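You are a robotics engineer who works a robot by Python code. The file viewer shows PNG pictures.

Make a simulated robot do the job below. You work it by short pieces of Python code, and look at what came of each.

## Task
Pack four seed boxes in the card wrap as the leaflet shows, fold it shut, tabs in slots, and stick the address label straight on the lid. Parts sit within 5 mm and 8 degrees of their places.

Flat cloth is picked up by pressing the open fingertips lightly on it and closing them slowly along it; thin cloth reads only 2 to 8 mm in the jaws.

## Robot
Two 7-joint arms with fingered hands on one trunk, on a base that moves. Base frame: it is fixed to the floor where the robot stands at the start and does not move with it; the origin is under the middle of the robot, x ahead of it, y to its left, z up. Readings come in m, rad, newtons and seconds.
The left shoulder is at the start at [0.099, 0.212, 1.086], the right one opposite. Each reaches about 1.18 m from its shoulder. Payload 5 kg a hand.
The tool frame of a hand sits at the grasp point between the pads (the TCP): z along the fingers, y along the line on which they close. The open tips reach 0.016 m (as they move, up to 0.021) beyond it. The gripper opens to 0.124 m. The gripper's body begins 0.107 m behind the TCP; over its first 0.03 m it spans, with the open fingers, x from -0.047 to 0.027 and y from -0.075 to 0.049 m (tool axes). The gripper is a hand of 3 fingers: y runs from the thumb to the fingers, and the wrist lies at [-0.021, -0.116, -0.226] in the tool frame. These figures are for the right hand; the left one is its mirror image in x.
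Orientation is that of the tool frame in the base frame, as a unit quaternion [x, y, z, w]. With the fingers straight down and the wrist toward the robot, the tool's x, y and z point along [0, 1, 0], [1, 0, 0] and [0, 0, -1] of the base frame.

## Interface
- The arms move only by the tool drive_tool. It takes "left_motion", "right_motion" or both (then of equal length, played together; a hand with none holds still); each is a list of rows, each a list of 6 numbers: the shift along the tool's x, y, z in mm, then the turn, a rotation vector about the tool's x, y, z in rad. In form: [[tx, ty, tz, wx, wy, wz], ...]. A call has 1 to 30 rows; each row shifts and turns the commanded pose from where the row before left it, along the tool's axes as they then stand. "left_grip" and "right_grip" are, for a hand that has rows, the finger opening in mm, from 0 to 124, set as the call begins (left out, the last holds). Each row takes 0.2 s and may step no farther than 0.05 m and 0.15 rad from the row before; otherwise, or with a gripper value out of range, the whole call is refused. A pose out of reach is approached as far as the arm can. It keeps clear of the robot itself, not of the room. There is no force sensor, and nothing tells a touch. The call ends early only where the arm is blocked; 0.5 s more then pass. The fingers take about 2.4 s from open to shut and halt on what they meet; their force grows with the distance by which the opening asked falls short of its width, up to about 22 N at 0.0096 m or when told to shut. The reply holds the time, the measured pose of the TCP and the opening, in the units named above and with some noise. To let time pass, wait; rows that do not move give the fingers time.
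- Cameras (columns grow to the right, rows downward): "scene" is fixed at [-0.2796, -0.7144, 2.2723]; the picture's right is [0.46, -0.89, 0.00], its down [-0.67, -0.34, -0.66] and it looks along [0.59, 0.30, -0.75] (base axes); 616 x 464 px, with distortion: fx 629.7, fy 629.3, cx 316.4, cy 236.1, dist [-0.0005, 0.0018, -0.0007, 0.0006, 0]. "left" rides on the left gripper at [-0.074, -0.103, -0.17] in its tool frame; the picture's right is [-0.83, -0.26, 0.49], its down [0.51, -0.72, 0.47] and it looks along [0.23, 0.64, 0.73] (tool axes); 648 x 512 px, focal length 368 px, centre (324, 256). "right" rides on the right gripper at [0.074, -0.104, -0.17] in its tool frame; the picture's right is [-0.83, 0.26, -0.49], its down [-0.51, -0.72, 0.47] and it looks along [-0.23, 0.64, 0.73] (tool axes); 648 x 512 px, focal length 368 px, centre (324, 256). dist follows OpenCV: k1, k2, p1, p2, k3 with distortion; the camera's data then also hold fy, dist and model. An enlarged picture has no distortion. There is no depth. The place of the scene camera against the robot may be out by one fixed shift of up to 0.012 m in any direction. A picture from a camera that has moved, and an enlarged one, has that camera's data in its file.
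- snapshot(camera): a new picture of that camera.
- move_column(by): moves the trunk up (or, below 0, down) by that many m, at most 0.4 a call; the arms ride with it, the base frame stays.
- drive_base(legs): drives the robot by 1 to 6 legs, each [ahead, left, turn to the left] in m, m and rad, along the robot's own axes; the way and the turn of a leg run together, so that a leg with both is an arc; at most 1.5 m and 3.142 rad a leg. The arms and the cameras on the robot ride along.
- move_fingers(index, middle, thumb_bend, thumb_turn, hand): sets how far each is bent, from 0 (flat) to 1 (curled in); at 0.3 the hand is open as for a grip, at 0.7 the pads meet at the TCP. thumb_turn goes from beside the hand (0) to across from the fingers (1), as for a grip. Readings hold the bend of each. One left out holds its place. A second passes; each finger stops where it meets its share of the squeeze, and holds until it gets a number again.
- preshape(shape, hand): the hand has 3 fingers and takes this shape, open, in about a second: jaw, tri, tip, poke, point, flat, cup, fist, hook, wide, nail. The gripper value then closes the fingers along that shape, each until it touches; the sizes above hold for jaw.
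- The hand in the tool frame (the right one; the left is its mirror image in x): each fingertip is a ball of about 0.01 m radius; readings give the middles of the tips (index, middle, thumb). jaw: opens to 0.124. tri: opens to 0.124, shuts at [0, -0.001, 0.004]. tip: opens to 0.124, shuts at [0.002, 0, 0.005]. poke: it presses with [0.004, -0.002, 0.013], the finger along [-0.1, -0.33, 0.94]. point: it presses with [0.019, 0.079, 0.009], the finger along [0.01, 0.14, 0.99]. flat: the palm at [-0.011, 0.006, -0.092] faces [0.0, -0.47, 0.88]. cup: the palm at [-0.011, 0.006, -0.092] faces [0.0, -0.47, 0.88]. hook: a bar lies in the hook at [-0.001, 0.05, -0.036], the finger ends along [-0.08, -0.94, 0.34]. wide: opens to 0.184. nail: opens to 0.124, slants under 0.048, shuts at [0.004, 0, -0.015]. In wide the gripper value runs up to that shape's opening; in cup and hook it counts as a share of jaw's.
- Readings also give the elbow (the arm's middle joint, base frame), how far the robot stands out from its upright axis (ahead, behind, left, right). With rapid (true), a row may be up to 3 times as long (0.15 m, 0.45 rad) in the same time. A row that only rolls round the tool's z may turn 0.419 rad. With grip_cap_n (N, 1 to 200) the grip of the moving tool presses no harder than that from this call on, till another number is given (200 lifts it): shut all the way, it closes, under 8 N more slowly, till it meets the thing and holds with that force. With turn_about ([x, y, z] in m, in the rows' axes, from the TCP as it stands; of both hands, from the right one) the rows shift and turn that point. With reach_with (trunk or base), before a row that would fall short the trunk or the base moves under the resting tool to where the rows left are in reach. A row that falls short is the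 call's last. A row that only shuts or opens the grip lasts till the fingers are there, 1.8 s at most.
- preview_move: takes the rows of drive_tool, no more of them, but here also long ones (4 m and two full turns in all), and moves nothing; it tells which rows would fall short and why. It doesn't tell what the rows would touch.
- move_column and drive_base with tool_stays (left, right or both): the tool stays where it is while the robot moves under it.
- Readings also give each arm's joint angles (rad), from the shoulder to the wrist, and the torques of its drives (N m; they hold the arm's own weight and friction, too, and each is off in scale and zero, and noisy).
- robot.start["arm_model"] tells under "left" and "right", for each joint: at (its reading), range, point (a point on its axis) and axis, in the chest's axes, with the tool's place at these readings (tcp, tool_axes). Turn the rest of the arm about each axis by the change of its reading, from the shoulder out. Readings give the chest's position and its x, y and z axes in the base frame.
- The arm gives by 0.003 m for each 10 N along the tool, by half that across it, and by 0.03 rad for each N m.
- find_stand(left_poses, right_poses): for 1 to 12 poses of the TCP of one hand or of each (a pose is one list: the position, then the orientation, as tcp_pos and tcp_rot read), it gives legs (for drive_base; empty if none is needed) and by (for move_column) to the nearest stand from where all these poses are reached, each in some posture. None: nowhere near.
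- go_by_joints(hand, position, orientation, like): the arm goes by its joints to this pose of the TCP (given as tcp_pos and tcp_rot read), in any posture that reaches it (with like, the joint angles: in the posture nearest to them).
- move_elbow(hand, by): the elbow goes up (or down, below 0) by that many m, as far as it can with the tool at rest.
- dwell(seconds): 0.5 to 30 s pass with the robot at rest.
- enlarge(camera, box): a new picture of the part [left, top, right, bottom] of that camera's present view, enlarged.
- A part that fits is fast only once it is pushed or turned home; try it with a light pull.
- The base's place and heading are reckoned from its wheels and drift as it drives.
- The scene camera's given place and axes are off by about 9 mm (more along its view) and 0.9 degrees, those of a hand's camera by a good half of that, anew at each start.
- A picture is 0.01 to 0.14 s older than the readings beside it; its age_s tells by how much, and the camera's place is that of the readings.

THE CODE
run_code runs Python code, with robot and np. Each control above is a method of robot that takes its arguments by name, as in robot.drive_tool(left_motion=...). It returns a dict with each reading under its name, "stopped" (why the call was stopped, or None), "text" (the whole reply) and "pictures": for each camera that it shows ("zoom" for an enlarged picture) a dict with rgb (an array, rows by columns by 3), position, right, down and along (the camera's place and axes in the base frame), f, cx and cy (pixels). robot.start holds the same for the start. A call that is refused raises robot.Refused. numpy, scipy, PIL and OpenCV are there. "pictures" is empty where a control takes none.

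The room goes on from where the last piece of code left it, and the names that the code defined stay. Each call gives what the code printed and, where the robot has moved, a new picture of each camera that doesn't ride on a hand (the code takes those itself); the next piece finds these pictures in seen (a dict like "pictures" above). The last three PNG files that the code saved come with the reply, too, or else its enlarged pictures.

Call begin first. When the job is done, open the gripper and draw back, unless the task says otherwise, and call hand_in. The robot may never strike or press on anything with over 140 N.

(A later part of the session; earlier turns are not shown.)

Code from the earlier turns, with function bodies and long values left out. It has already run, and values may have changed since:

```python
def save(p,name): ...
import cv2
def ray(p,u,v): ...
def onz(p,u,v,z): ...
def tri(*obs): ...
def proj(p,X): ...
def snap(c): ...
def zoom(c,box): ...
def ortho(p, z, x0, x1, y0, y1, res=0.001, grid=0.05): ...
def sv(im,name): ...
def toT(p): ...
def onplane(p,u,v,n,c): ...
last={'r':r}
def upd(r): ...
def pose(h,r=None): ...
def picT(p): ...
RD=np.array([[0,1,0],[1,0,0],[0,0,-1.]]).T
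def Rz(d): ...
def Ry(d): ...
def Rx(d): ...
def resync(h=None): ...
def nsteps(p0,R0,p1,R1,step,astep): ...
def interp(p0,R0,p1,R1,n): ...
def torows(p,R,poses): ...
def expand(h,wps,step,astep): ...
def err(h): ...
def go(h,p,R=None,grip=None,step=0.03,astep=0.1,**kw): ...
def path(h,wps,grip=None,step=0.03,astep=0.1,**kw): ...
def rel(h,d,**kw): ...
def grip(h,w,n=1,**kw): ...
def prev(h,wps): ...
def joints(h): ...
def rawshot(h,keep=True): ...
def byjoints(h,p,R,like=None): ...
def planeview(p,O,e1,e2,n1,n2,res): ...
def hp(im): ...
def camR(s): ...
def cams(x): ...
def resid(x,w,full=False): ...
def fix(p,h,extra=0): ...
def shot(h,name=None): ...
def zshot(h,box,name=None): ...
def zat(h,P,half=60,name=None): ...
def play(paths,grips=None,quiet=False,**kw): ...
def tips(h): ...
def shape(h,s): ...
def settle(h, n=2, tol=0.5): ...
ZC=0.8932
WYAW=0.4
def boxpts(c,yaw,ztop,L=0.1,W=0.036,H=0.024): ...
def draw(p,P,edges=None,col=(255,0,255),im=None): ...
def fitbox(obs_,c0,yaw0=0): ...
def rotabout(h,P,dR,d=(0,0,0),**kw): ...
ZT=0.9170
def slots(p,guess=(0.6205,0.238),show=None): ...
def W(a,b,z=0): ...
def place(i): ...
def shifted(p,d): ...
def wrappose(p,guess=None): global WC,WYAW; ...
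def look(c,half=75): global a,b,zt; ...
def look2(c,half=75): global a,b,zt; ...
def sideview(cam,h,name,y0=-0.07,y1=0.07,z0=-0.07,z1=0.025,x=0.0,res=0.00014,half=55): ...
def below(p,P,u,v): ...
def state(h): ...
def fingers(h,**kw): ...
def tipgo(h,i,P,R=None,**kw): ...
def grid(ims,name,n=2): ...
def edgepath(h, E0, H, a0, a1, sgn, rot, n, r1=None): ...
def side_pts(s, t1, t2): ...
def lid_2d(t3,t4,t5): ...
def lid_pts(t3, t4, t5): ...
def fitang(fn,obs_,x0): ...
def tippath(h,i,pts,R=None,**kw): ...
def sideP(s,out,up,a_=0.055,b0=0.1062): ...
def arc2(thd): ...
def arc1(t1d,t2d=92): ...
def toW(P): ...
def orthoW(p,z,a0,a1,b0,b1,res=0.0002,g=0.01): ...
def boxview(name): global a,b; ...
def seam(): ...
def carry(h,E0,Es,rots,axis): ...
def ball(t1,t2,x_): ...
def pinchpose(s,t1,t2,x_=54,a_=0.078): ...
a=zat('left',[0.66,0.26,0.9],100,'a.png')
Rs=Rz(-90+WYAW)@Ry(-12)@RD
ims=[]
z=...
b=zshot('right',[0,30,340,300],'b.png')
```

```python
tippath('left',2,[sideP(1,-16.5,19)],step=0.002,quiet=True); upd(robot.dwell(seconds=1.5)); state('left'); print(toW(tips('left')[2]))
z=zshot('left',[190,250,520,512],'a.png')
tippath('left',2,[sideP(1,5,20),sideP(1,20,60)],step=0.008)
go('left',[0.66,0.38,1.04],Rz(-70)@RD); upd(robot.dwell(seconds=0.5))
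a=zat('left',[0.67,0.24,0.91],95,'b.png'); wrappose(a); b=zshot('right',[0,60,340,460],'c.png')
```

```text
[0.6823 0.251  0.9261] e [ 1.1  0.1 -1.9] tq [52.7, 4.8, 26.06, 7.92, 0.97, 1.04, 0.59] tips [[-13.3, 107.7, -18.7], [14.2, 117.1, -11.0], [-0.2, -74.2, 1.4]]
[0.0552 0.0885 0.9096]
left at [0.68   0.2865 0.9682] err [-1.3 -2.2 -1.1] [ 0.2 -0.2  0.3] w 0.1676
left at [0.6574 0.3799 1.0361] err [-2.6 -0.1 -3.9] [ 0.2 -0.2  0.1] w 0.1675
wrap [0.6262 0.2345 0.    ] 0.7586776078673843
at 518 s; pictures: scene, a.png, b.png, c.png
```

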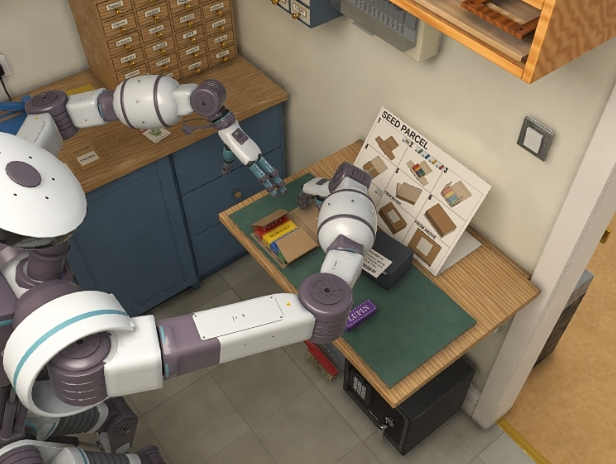

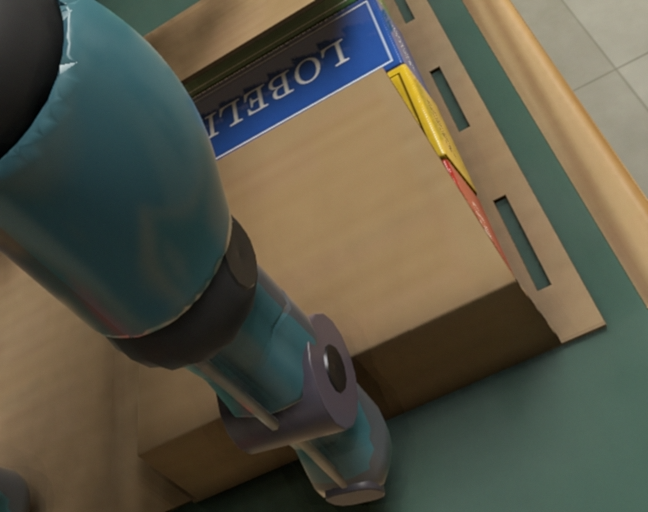

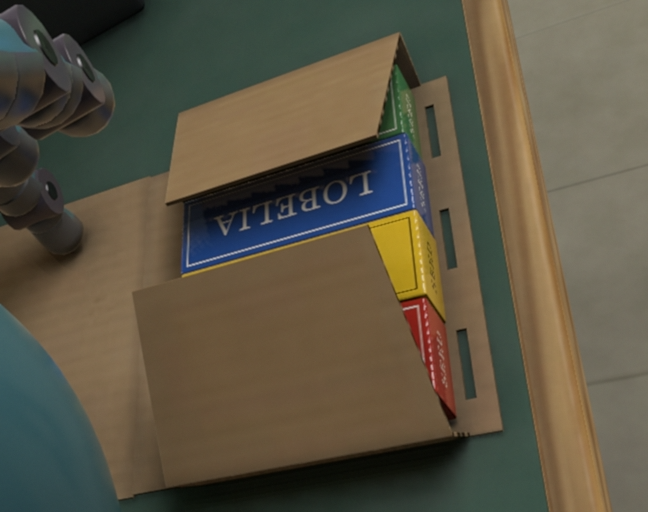

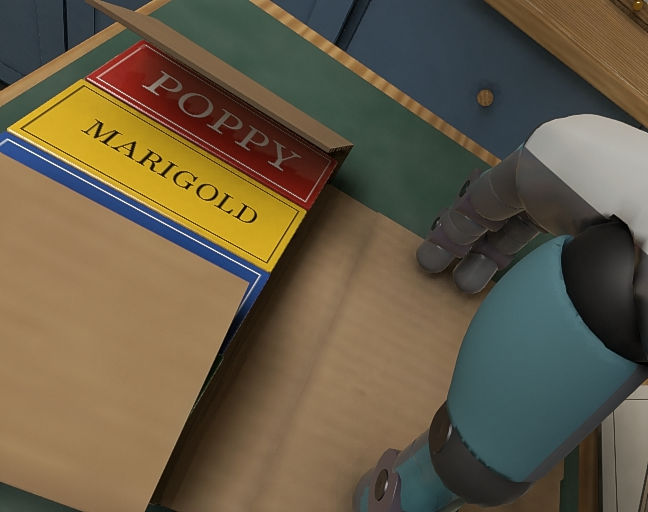

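```python
ql=fitang(lambda *t:side_pts(1,*t),[(a,4,(368,225)),(a,5,(133,292)),(a,2,(453,437)),(a,3,(165,487)),(b,3,(353,146))],[65,72])
qr=fitang(lambda *t:side_pts(-1,*t),[(a,4,(379,134)),(a,5,(166,202)),(a,2,(400,33)),(a,3,(179,113)),(b,5,(249,283))],[70,92])
sv(orthoW(a,ZT,-0.02,0.13,-0.1,0.1),'a.png')
rel('right',[0,0,0.03],step=0.01)
go('right',[0.74,0.15,1.04],Rz(40)@RD)
shape('right','nail'); grip('right',44); upd(robot.dwell(seconds=1.5)); state('right'); print(last['r']['right_bend'])
fingers('right',thumb_bend=0.9); upd(robot.dwell(seconds=3)); state('right'); print(last['r']['right_bend'])
go('right',[0.72,0.18,1.03],Rz(10)@Rx(20)@RD)
shape('left','poke'); upd(robot.dwell(seconds=2)); state('left'); print(last['r']['left_bend'])
go('left',[0.72,0.42,1.02],Rz(-60)@Ry(-15)@RD); upd(robot.dwell(seconds=0.5))
shot('left','b.png')
sideview('left','right','c.png',x=0.004,y0=-0.09,y1=0.09,z0=-0.12,z1=0.01,res=0.0002,half=90)
```

```text
angles [66.7448 79.1779] res mm [ 0.1  0.3  0.   0.2 -0.6 -0.4 -0.2  0.2  0.1  0.6]
angles [70.1917 92.5635] res mm [-1.4  0.4 -1.   0.6 -0.6 -0.3 -0.9  0.3 -0.4  0.9]
right at [0.8078 0.2438 0.9349] err [ 2.8  3.8 -1.9] [ 0.2 -0.1  0.1] w 0.0991
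right at [0.7415 0.1541 1.0415] err [1.5 4.1 1.5] [ 0.3  0.2 -0.3] w 0.0991
right at [0.7415 0.1544 1.0417] err [1.5 4.4 1.7] [ 0.3  0.2 -0.2] w 0.0442
[0.7415 0.1545 1.0417] e [1.5 4.5 1.7] tq [40.28, 0.24, 18.17, -2.65, 0.06, 1.33, 0.23] tips [[2.8, 32.0, -15.2], [-13.5, -4.5, -57.0], [3.0, -32.5, -17.3]]
[0.66, 0.93, 0.47, 1.0]
[0.7415 0.1544 1.0416] e [1.5 4.4 1.6] tq [40.43, -0.16, 18.24, -2.68, 0.03, 1.35, 0.23] tips [[1.8, 38.0, -13.3], [-13.1, -2.4, -57.5], [11.5, 27.1, -27.5]]
[0.59, 0.93, 0.88, 1.0]
right at [0.7201 0.1834 1.0284] err [ 0.1  3.4 -1.6] [0.1 0.4 0.1] w 0.0046
[0.6578 0.3784 1.0371] e [-2.2 -1.6 -2.9] tq [46.79, 7.35, 27.5, 6.25, 0.29, 1.12, 0.22] tips [[-3.6, 2.6, 4.3], [13.3, -4.2, -56.3], [-7.4, -3.9, -50.2]]
[0.71, 0.93, 1.0, 1.0]
left at [0.7194 0.4188 1.0183] err [-0.6 -1.2 -1.7] [ 0.2 -0.2  0.2] w 0.0
cam dir in tool [ 0.3693 -0.0801 -0.0047] [[0.0018, 0.038, -0.0133], [-0.0135, -0.0039, -0.0565], [0.0106, 0.0315, -0.0295]]
at 538 s; pictures: scene, a.png, b.png, c.png
```

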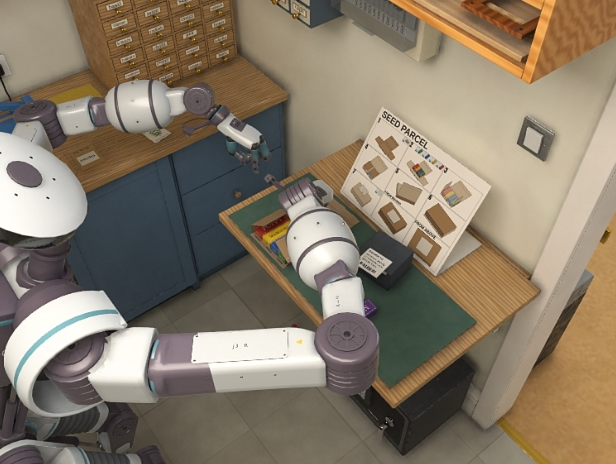

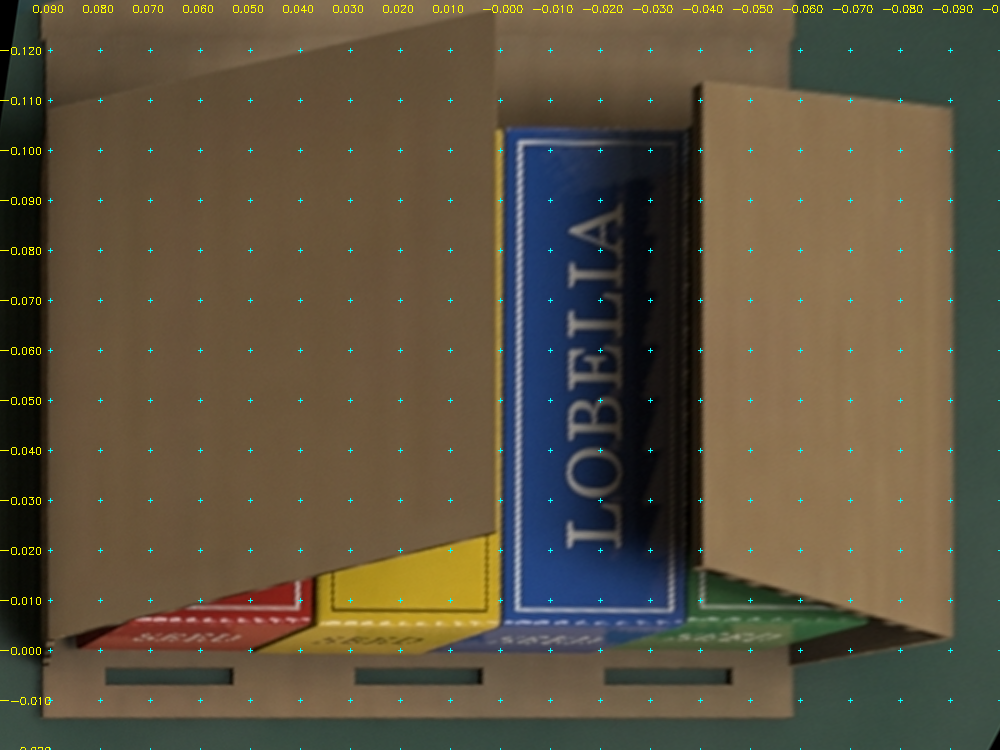

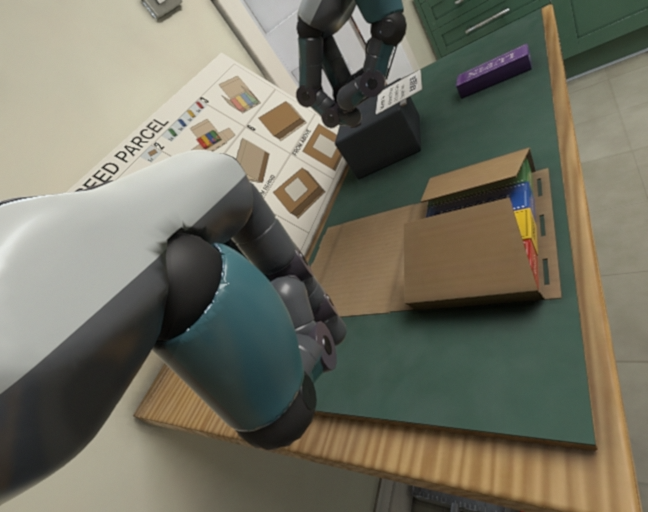

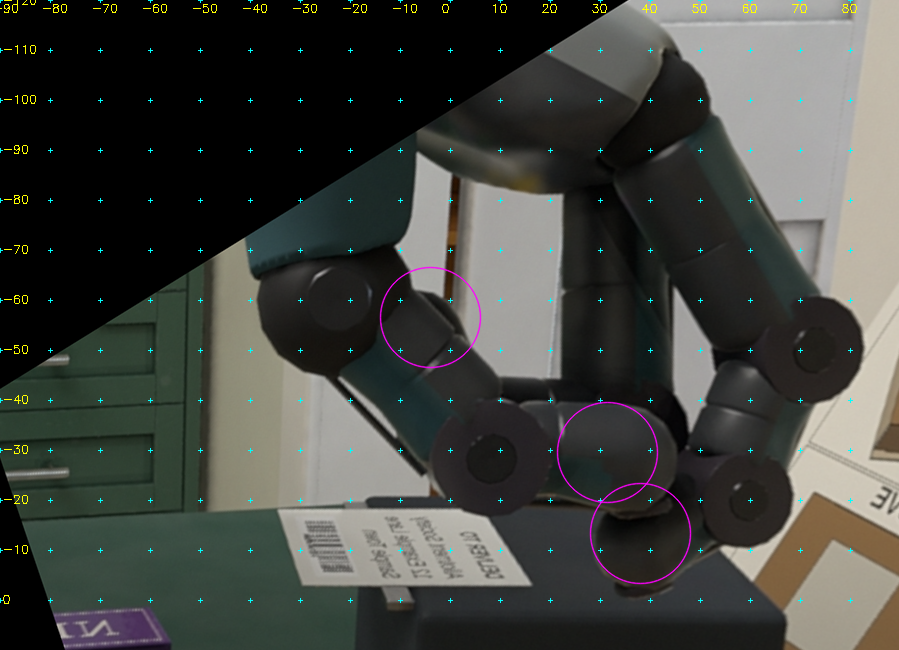

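```python
shape('right','nail'); grip('right',44); upd(robot.dwell(seconds=2.5)); state('right')
fingers('right',thumb_turn=0.0,thumb_bend=0.5); upd(robot.dwell(seconds=4)); state('right'); print(last['r']['right_bend'])
sideview('left','right','a.png',x=0.004,y0=-0.09,y1=0.09,z0=-0.12,z1=0.01,res=0.0002,half=110)
fingers('right',thumb_turn=0.0,thumb_bend=0.9); upd(robot.dwell(seconds=4)); state('right'); print(last['r']['right_bend'])
sideview('left','right','b.png',x=0.004,y0=-0.09,y1=0.09,z0=-0.12,z1=0.01,res=0.0002,half=110)
shot('right','c.png')
```

```text
right at [0.7211 0.184  1.0297] err [ 1.1  4.  -0.3] [-0.1  0.3  0.2] w 0.0423
[0.7211 0.184  1.0297] e [ 1.1  4.  -0.3] tq [38.71, 0.85, 18.3, -1.36, -0.27, 1.21, 0.2] tips [[3.7, 32.4, -15.0], [-13.1, -4.0, -56.6], [3.0, -33.4, -16.1]]
[0.7211 0.184  1.0297] e [ 1.1  4.  -0.3] tq [38.68, 0.68, 18.17, -1.37, -0.31, 1.18, 0.22] tips [[3.7, 32.4, -15.0], [-13.1, -4.0, -56.6], [50.5, -46.2, -5.6]]
[0.66, 0.93, 0.34, 0.79]
cam dir in tool [ 0.3689 -0.0814 -0.0035] [[0.0037, 0.0324, -0.015], [-0.0131, -0.004, -0.0566], [0.0505, -0.0462, -0.0056]]
[0.7211 0.184  1.0297] e [ 1.1  4.  -0.3] tq [38.91, 0.66, 18.25, -1.29, -0.34, 1.25, 0.19] tips [[3.7, 32.4, -15.0], [-13.1, -4.0, -56.6], [26.5, 26.7, -21.0]]
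[0.66, 0.93, 0.95, 0.98]
cam dir in tool [ 0.3689 -0.0813 -0.0035] [[0.0037, 0.0324, -0.015], [-0.0131, -0.004, -0.0566], [0.0265, 0.0267, -0.021]]
at 554 s; pictures: scene, a.png, b.png, c.png
```

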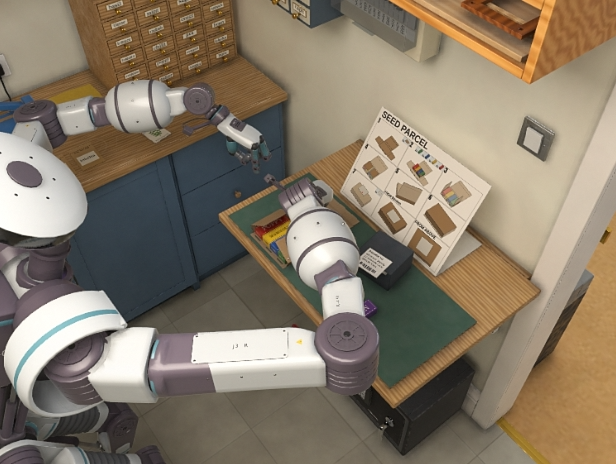

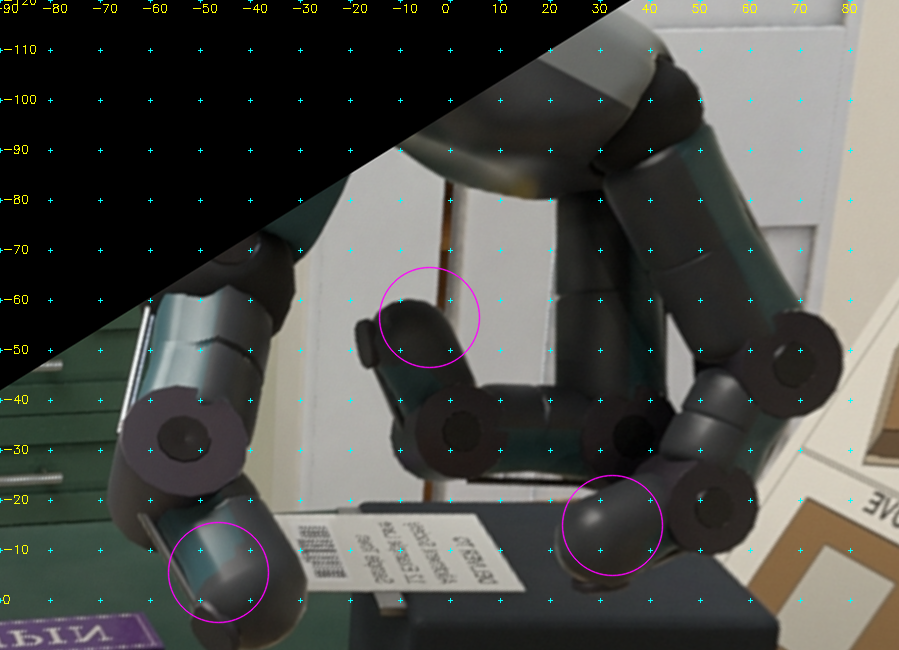

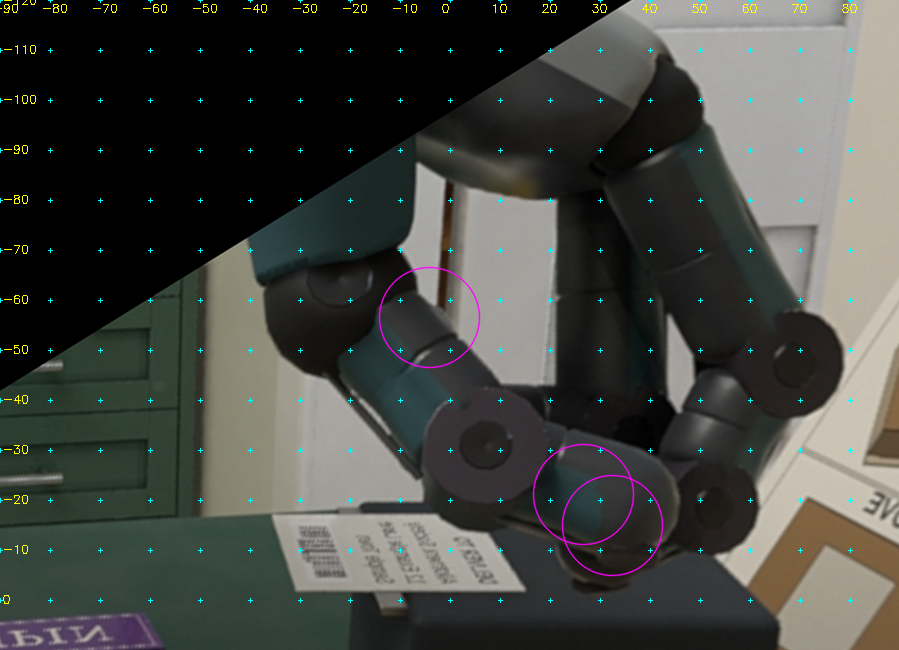

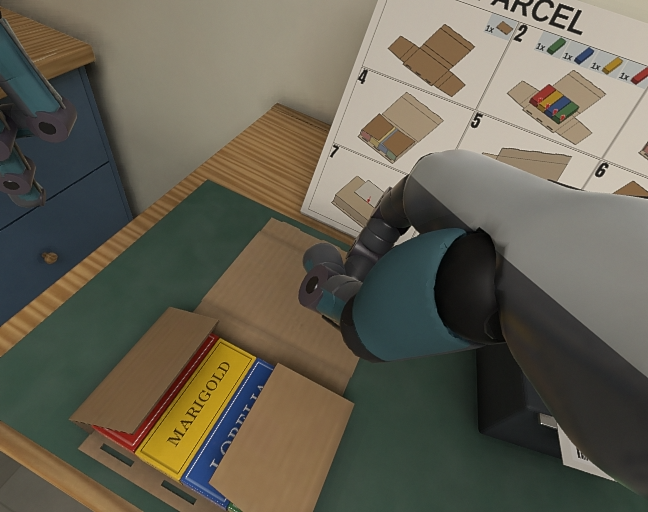

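```python
fingers('right',thumb_turn=0.0,thumb_bend=1.0); upd(robot.dwell(seconds=5)); state('right'); print(last['r']['right_bend'])
sideview('left','right','a.png',x=0.004,y0=-0.09,y1=0.09,z0=-0.12,z1=0.01,res=0.0002,half=110)
fingers('right',thumb_turn=0.0,thumb_bend=0.0); upd(robot.dwell(seconds=9)); state('right'); print(last['r']['right_bend'])
sideview('left','right','b.png',x=0.004,y0=-0.09,y1=0.09,z0=-0.12,z1=0.01,res=0.0002,half=130)
shot('right','c.png')
```

```text
[0.7211 0.184  1.0297] e [ 1.1  4.  -0.3] tq [38.87, 0.68, 18.25, -1.27, -0.34, 1.23, 0.18] tips [[3.7, 32.4, -15.0], [-13.1, -4.0, -56.6], [26.9, 43.8, -44.6]]
[0.66, 0.93, 1.0, 0.83]
cam dir in tool [ 0.3689 -0.0813 -0.0035] [[0.0037, 0.0324, -0.015], [-0.0131, -0.004, -0.0566], [0.0269, 0.0438, -0.0446]]
[0.7211 0.184  1.0297] e [ 1.1  4.  -0.3] tq [38.92, 0.71, 18.39, -1.36, -0.26, 1.27, 0.22] tips [[3.7, 32.4, -15.0], [-13.1, -4.0, -56.6], [132.4, -56.3, -111.0]]
[0.66, 0.93, 0.0, 0.0]
cam dir in tool [ 0.3689 -0.0813 -0.0035] [[0.0037, 0.0324, -0.015], [-0.0131, -0.004, -0.0566], [0.1324, -0.0563, -0.111]]
at 570 s; pictures: scene, a.png, b.png, c.png
```

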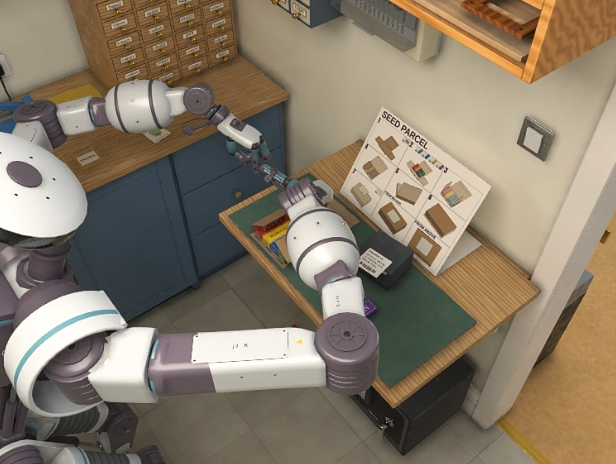

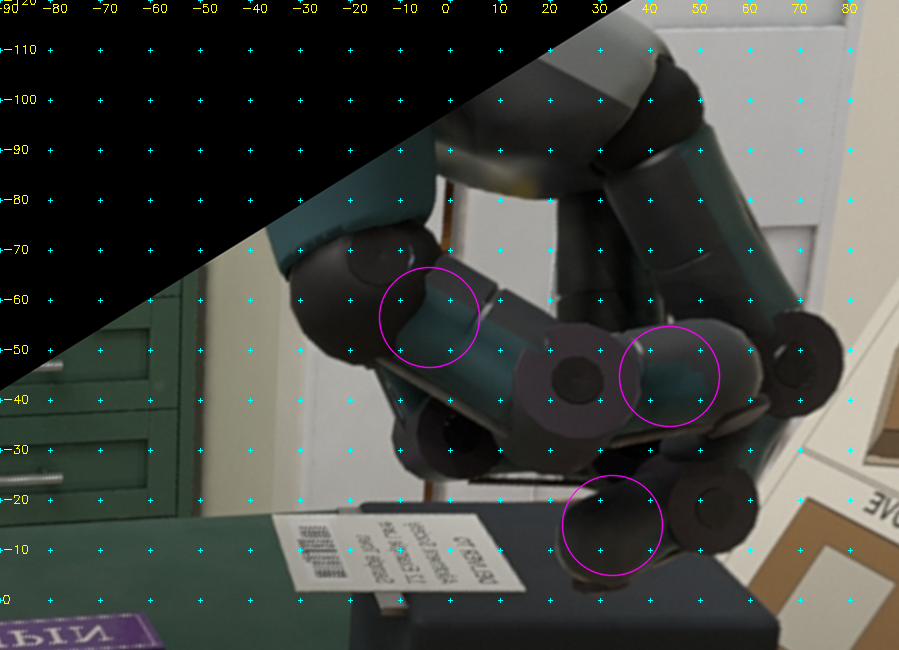

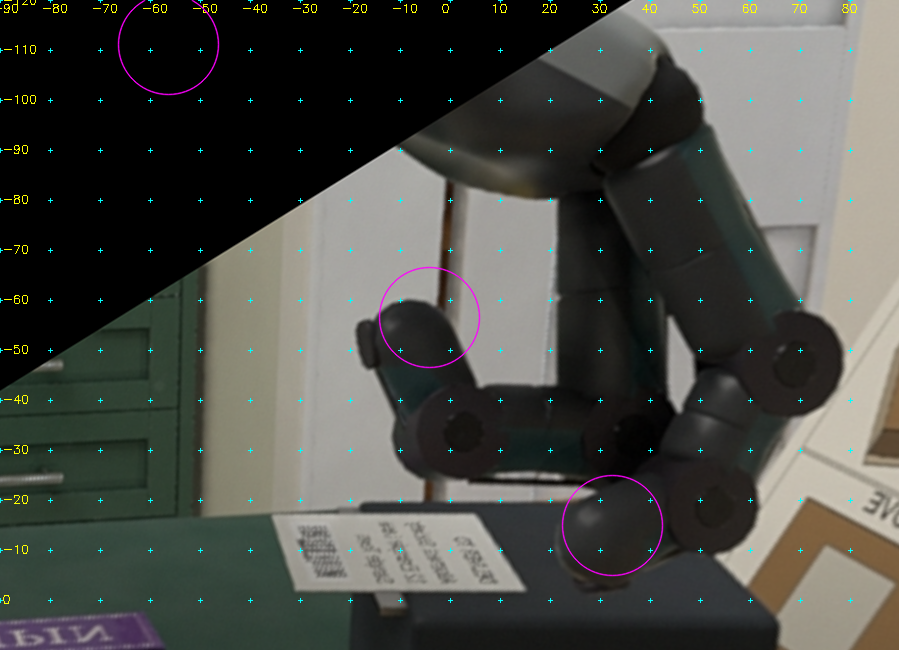

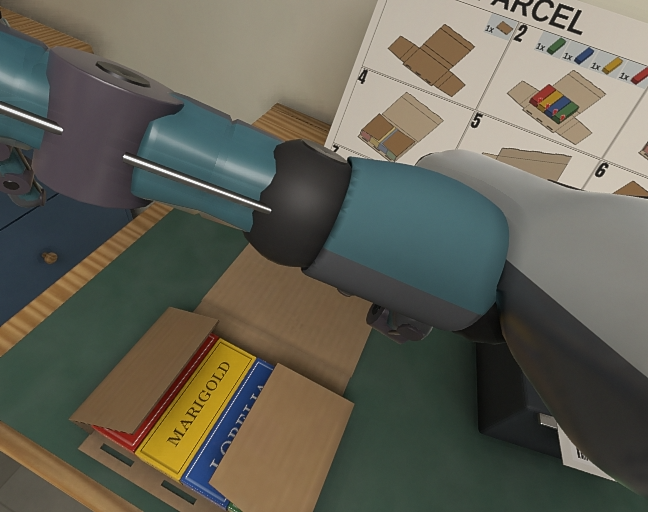

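```python
go('right',[0.76,0.12,1.06],RD)
fingers('right',thumb_turn=0.0,thumb_bend=1.0); upd(robot.dwell(seconds=10)); state('right')
Rf=Ry(-35)@RD
print(prev('left',[([0.60,0.36,1.02],Rz(-30)@Ry(-20)@RD),([0.57,0.26,0.99],Rf),([0.61,0.21,0.905],Rf)]))
path('left',[([0.60,0.36,1.02],Rz(-30)@Ry(-20)@RD),([0.57,0.26,0.99],Rf)]); joints('left')
tipgo('left',0,W(-0.022,-0.027,0.925)); joints('left'); upd(robot.dwell(seconds=0.5))
a=shot('left','a.png'); b=shot('right','b.png')
sv(orthoW(b,ZC,0.10,0.36,-0.12,0.14,0.0003,0.02),'c.png')
```

```text
right at [0.7613 0.1238 1.0578] err [ 1.3  3.8 -2.2] [ 0.2  0.1 -0.2] w 0.1687
[0.7612 0.1238 1.0579] e [ 1.2  3.8 -2.1] tq [40.66, -0.16, 17.77, -3.54, -0.72, 0.69, 0.28] tips [[3.7, 32.4, -15.0], [-13.1, -4.0, -56.6], [51.9, 52.5, -64.4]]
every row is in reach
left fingertips at the last pose, as now bent (base frame): [[0.644, -0.066, 0.901], [0.615, -0.034, 0.946], [0.609, -0.055, 0.941]]
left at [0.5693 0.259  0.9895] err [-0.7 -1.  -0.5] [-0.3 -0.3  0.1] w 0.0
left [1.154, 0.819, -1.171, 2.505, -0.234, -1.562, 1.29] elbow [0.2714 0.7051 1.01  ]
left at [0.5977 0.2083 0.9245] err [-2.2 -2.5 -2.5] [-0.  -0.2  0.1] w 0.0
left [1.121, 0.684, -1.244, 2.339, -0.353, -1.517, 1.309] elbow [0.2833 0.6546 0.9649]
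at 588 s; pictures: scene, a.png, b.png, c.png
```

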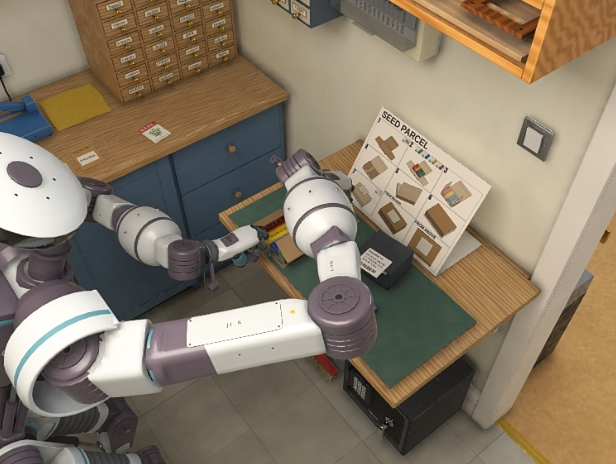

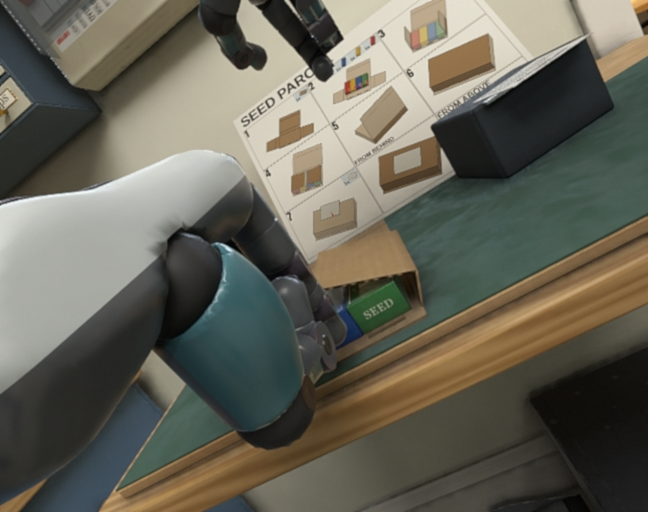

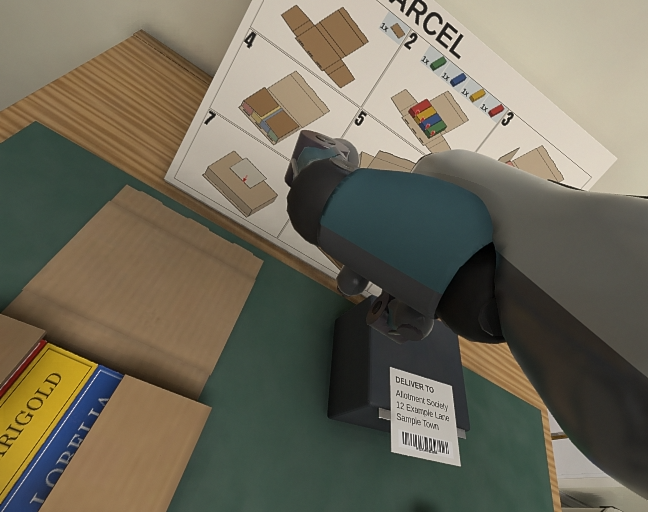

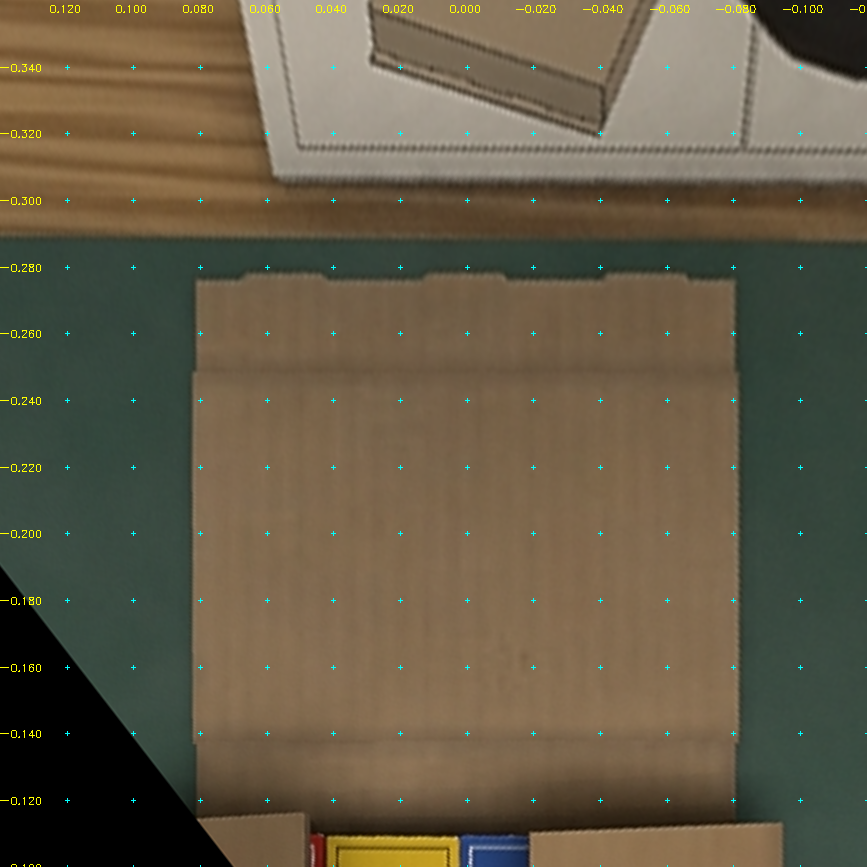

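```python
r=upd(robot.move_elbow(hand='left',by=0.10)); joints('left'); print(err('left'))
tipgo('left',0,W(-0.036,-0.027,0.915)); tipgo('left',0,W(-0.034,-0.027,0.898),step=0.006); state('left'); print(toW(tips('left')[0]))
Rn=Rz(WYAW)@Ry(-8)@RD
tippath('right',0,[W(0.26,-0.027,1.0),W(0.283,-0.027,0.945),W(0.285,-0.027,0.918)],Rn,step=0.02); joints('right'); state('right'); print(toW(tips('right')[0]))
upd(robot.dwell(seconds=0.5))
a=zshot('left',[290,270,450,400],'a.png'); b=zshot('right',[220,210,440,390],'b.png'); save(zoom('scene',[300,160,440,270]),'c.png')
```

```text
left [1.436, 0.724, -1.581, 2.337, -0.271, -1.595, 1.562] elbow [0.3511 0.6742 1.0551]
(array([-1.8191, -2.4079, -2.4311]), array([-0.0424, -0.2017,  0.1327]))
left at [0.5866 0.2091 0.9156] err [ 0.7 -1.5 -1.4] [-0.2 -0.2  0.1] w 0.0
left at [0.5876 0.2085 0.8989] err [-0.4 -2.2 -1.1] [-0.  -0.2  0.1] w 0.0
[0.5876 0.2085 0.8989] e [-0.4 -2.2 -1.1] tq [37.55, 4.65, 20.69, 11.17, -1.93, 0.5, 0.42] tips [[-3.6, 2.6, 4.3], [13.3, -4.2, -56.3], [-7.4, -3.9, -50.2]]
[-0.0344 -0.0292  0.8969]
right at [0.8814 0.2113 0.896 ] err [-0.2  4.2 -2.6] [-0.1  0.  -0.3] w 0.0572
right [1.976, 0.349, -1.854, 1.415, 0.759, -1.019, 1.44] elbow [ 0.5096 -0.169   1.2297]
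[0.8814 0.2113 0.896 ] e [-0.2  4.2 -2.6] tq [47.08, 1.8, 16.85, -1.71, -0.82, 0.5, 0.34] tips [[3.7, 32.4, -15.0], [-13.1, -4.0, -56.6], [51.1, 51.7, -64.5]]
[ 0.2849 -0.0229  0.9153]
at 594 s; pictures: scene, a.png, b.png, c.png
```

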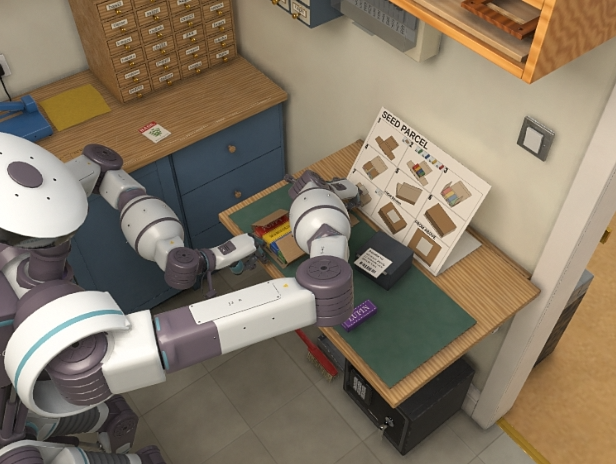

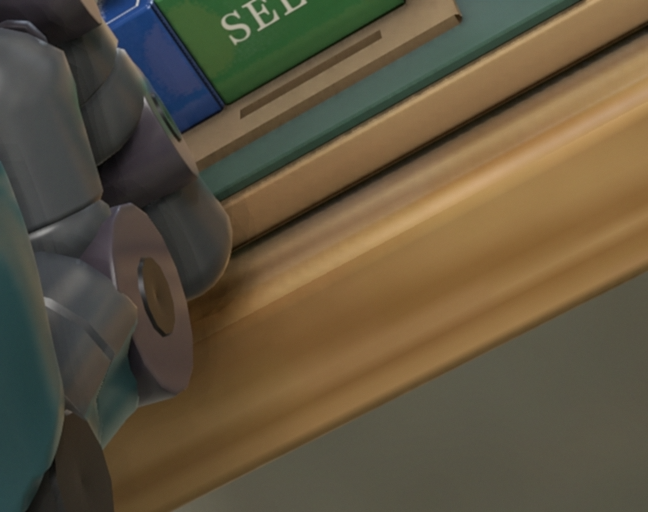

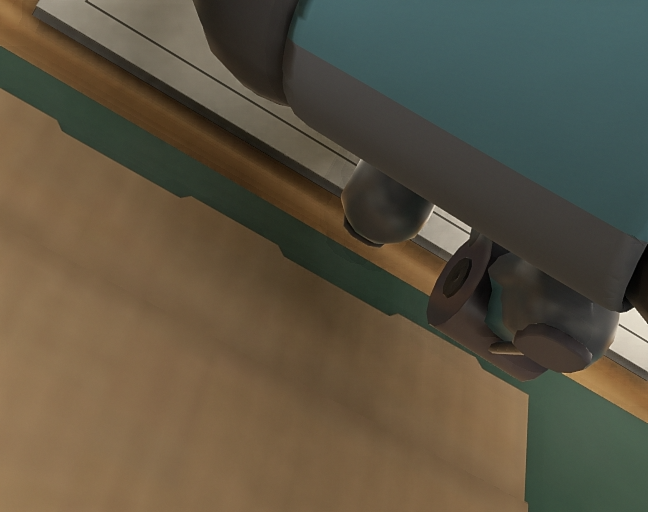

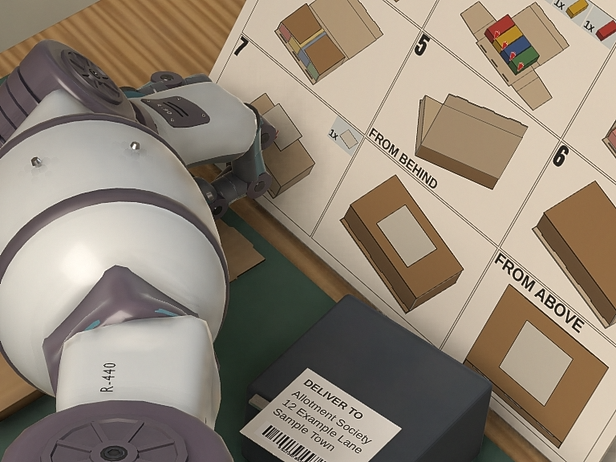

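```python
rel('right',[0,-0.004,-0.007],step=0.003,quiet=True); state('right'); print(toW(tips('right')[0]))
for i in range(4):
    rel('right',[0,0,-0.0018],quiet=True); state('right'); print(toW(tips('right')[0]))
ims=[]
for d in (0.003,0.003):
    rel('right',[-d,0,0],step=0.0015,quiet=True); state('right'); print(toW(tips('right')[0]))
    z=zshot('right',[270,250,430,376]); ims.append(cv2.resize(np.asarray(z['rgb']).astype(np.uint8),(648,512)))
    z=zshot('left',[290,260,450,386]); ims.append(cv2.resize(np.asarray(z['rgb']).astype(np.uint8),(648,512)))
grid(ims,'a.png')
```

```text
[0.8831 0.2051 0.8903] e [ 1.6  1.9 -1.3] tq [46.8, 1.57, 16.78, -1.66, -0.8, 0.61, 0.33] tips [[3.7, 32.4, -15.0], [-13.1, -4.0, -56.6], [51.1, 51.7, -64.5]]
[ 0.2865 -0.0292  0.9097]
[0.8843 0.2063 0.8891] e [ 2.7  3.1 -0.7] tq [47.16, 1.03, 16.95, -1.79, -0.83, 0.49, 0.33] tips [[3.7, 32.4, -15.0], [-13.1, -4.0, -56.6], [51.1, 51.7, -64.5]]
[ 0.2877 -0.028   0.9084]
[0.8837 0.2066 0.8878] e [ 2.1  3.5 -0.2] tq [46.8, 1.66, 16.65, -1.68, -0.85, 0.48, 0.34] tips [[3.7, 32.4, -15.0], [-13.1, -4.0, -56.6], [51.1, 51.7, -64.5]]
[ 0.2871 -0.0277  0.9072]
[0.8831 0.2078 0.8862] e [ 1.5  4.6 -0. ] tq [46.72, 0.9, 16.9, -2.17, -0.68, 0.51, 0.26] tips [[3.7, 32.4, -15.0], [-13.1, -4.0, -56.6], [51.1, 51.7, -64.5]]
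[ 0.2866 -0.0265  0.9056]
[0.8824 0.2055 0.8844] e [ 0.8  2.3 -0. ] tq [45.65, 1.55, 16.35, -1.63, -0.66, 0.55, 0.31] tips [[3.7, 32.4, -15.0], [-13.1, -4.0, -56.6], [51.1, 51.7, -64.5]]
[ 0.2858 -0.0288  0.9038]
[0.8802 0.2049 0.8832] e [ 1.6  1.7 -1.2] tq [43.21, 1.68, 14.82, -0.77, -0.13, 0.24, 0.21] tips [[3.0, 33.4, -14.5], [-13.1, -4.0, -56.6], [51.1, 51.7, -64.5]]
[ 0.2846 -0.0301  0.9022]
[0.8765 0.2046 0.8846] e [1.  1.5 0.2] tq [43.24, 0.84, 15.28, -0.76, -0.1, 0.37, 0.23] tips [[2.8, 33.4, -13.7], [-13.1, -4.0, -56.6], [51.7, 52.0, -65.0]]
[ 0.2811 -0.0305  0.9028]
at 599 s; pictures: scene, a.png
```

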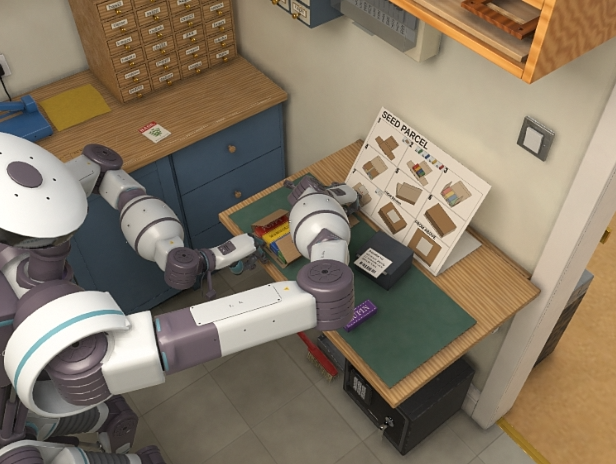

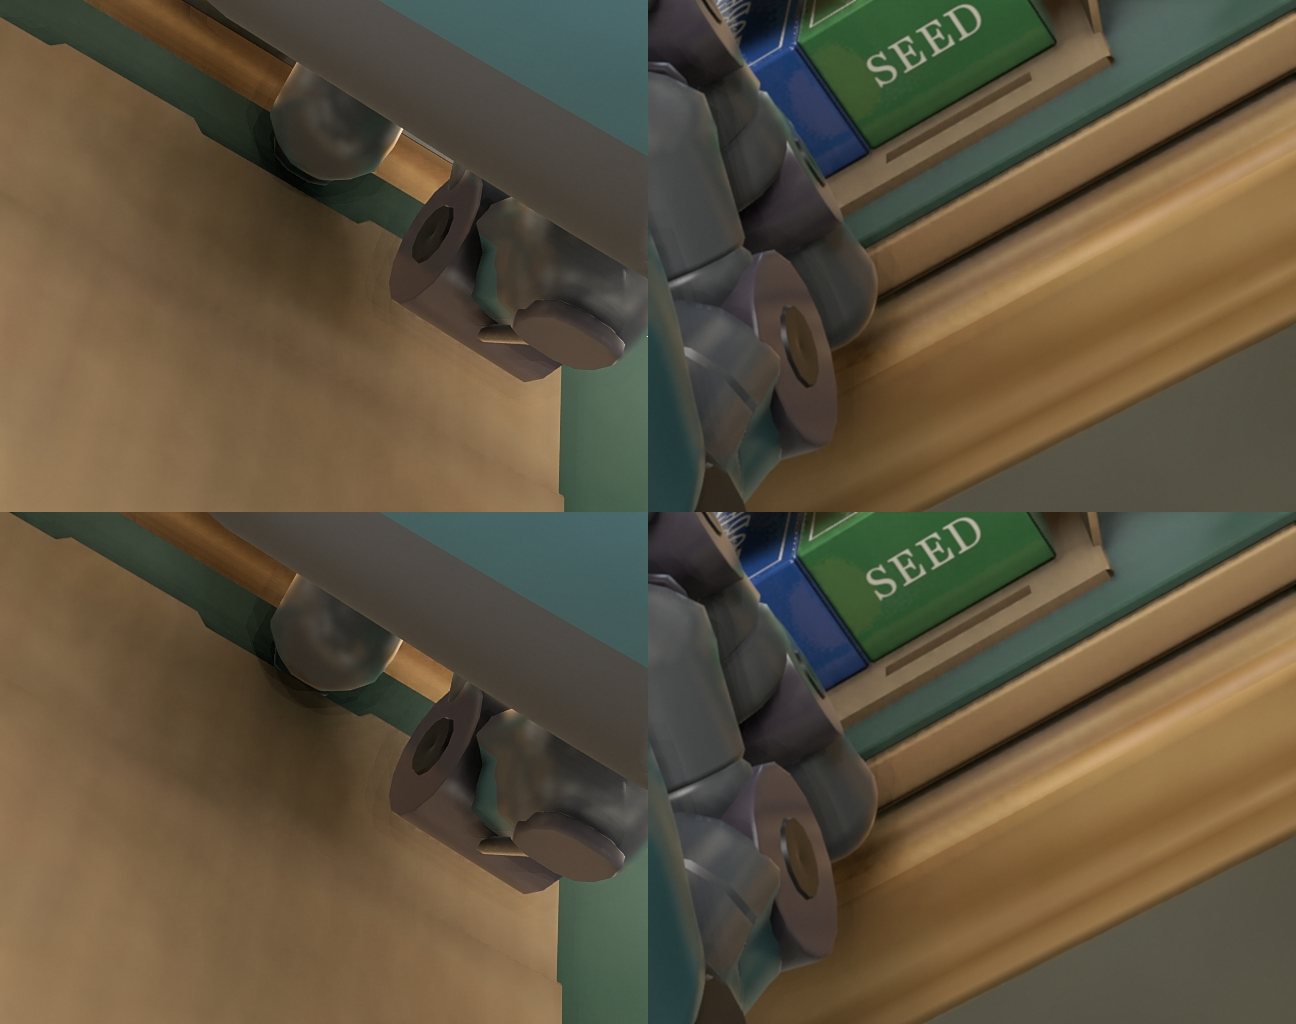

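```python
def two(rb=[270,250,430,376],lb=[290,260,450,386]):
    return [cv2.resize(np.asarray(zshot(h,bx)['rgb']).astype(np.uint8),(648,512)) for h,bx in (('right',rb),('left',lb))]
ims=[]
for d in (0.004,0.006):
    rel('right',[-d,0,0],step=0.0015,quiet=True); state('right'); print(toW(tips('right')[0])); state('left'); ims+=two()
grid(ims,'a.png')
```

```text
[0.873  0.2056 0.8834] e [ 1.5  2.4 -1. ] tq [43.19, 0.96, 15.58, -0.32, -0.23, 0.38, 0.26] tips [[3.1, 34.2, -13.9], [-13.1, -4.0, -56.6], [50.7, 51.8, -65.2]]
[ 0.2784 -0.0292  0.902 ]
[0.5873 0.2085 0.8991] e [-0.6 -2.2 -0.9] tq [38.34, 3.24, 20.99, 9.32, -1.91, 0.24, 0.35] tips [[-3.6, 2.6, 4.3], [13.3, -4.2, -56.3], [-7.4, -3.9, -50.2]]
[0.8671 0.2047 0.884 ] e [ 1.5  1.5 -0.4] tq [44.79, 0.79, 16.19, -0.87, -0.3, 0.43, 0.24] tips [[3.4, 32.4, -13.7], [-13.1, -4.0, -56.6], [50.7, 51.8, -65.2]]
[ 0.2707 -0.0298  0.9021]
[0.5874 0.2085 0.899 ] e [-0.5 -2.1 -1. ] tq [37.99, 3.91, 18.98, 10.51, -2.05, 0.3, 0.49] tips [[-3.6, 2.6, 4.3], [13.3, -4.2, -56.3], [-7.4, -3.9, -50.2]]
at 601 s; pictures: scene, a.png
```

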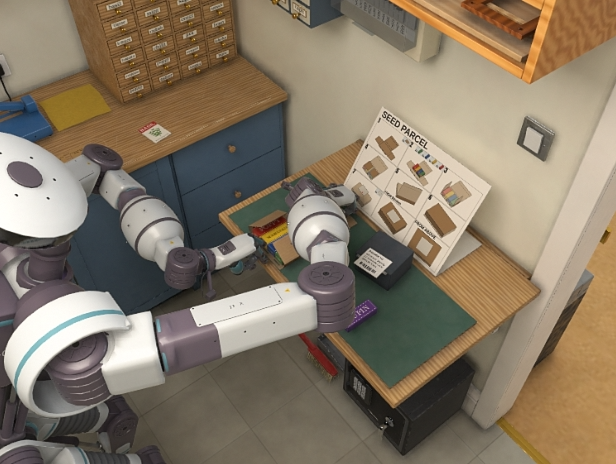

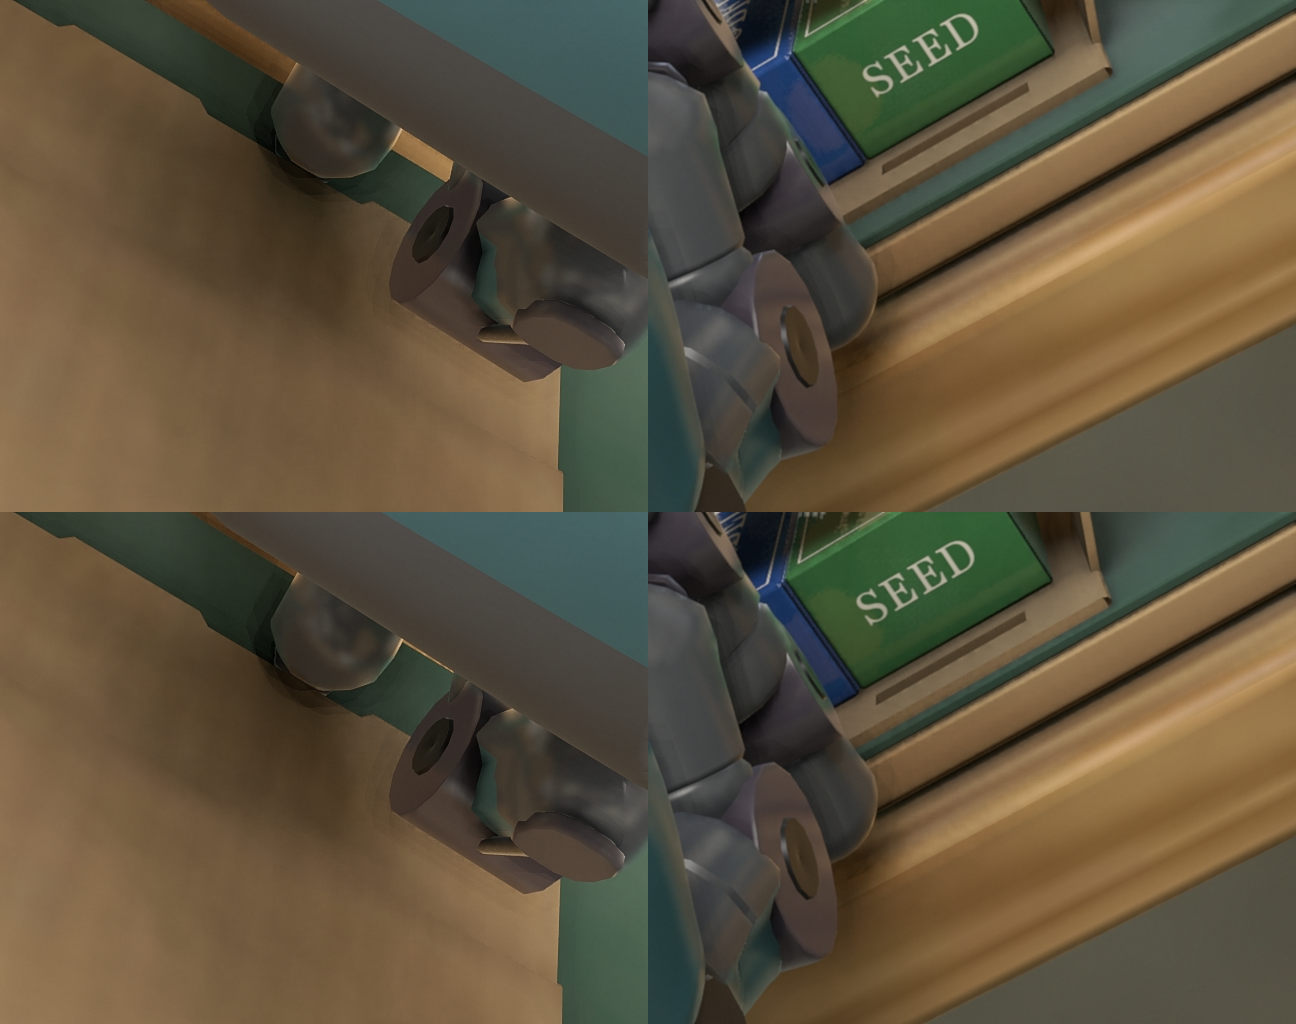

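```python
ims=[]
for d in (0.005,0.003):
    rel('right',[-d,0,0],step=0.0015,quiet=True); state('right'); print(toW(tips('right')[0])); state('left'); ims+=two()
grid(ims,'a.png')
```

```text
[0.8625 0.2047 0.8837] e [ 1.9  1.5 -0.7] tq [42.42, 0.87, 15.22, -0.19, -0.08, 0.33, 0.2] tips [[3.5, 34.2, -15.0], [-13.1, -4.0, -56.6], [51.2, 52.4, -65.2]]
[ 0.2676 -0.0296  0.9034]
[0.5874 0.2085 0.899 ] e [-0.5 -2.1 -1. ] tq [38.37, 4.15, 19.65, 10.11, -1.99, 0.47, 0.3] tips [[-3.6, 2.6, 4.3], [13.3, -4.2, -56.3], [-7.4, -3.9, -50.2]]
[0.8606 0.2045 0.8848] e [3.  1.3 0.4] tq [42.31, 1.26, 15.22, -0.27, -0.1, 0.22, 0.25] tips [[3.5, 34.2, -15.0], [-13.1, -4.0, -56.6], [50.6, 52.0, -65.1]]
[ 0.2657 -0.0297  0.9045]
[0.5873 0.2086 0.8991] e [-0.6 -2.1 -0.9] tq [36.4, 4.64, 19.99, 11.86, -2.07, 0.28, 0.25] tips [[-3.6, 2.6, 4.3], [13.3, -4.2, -56.3], [-7.4, -3.9, -50.2]]
at 603 s; pictures: scene, a.png
```

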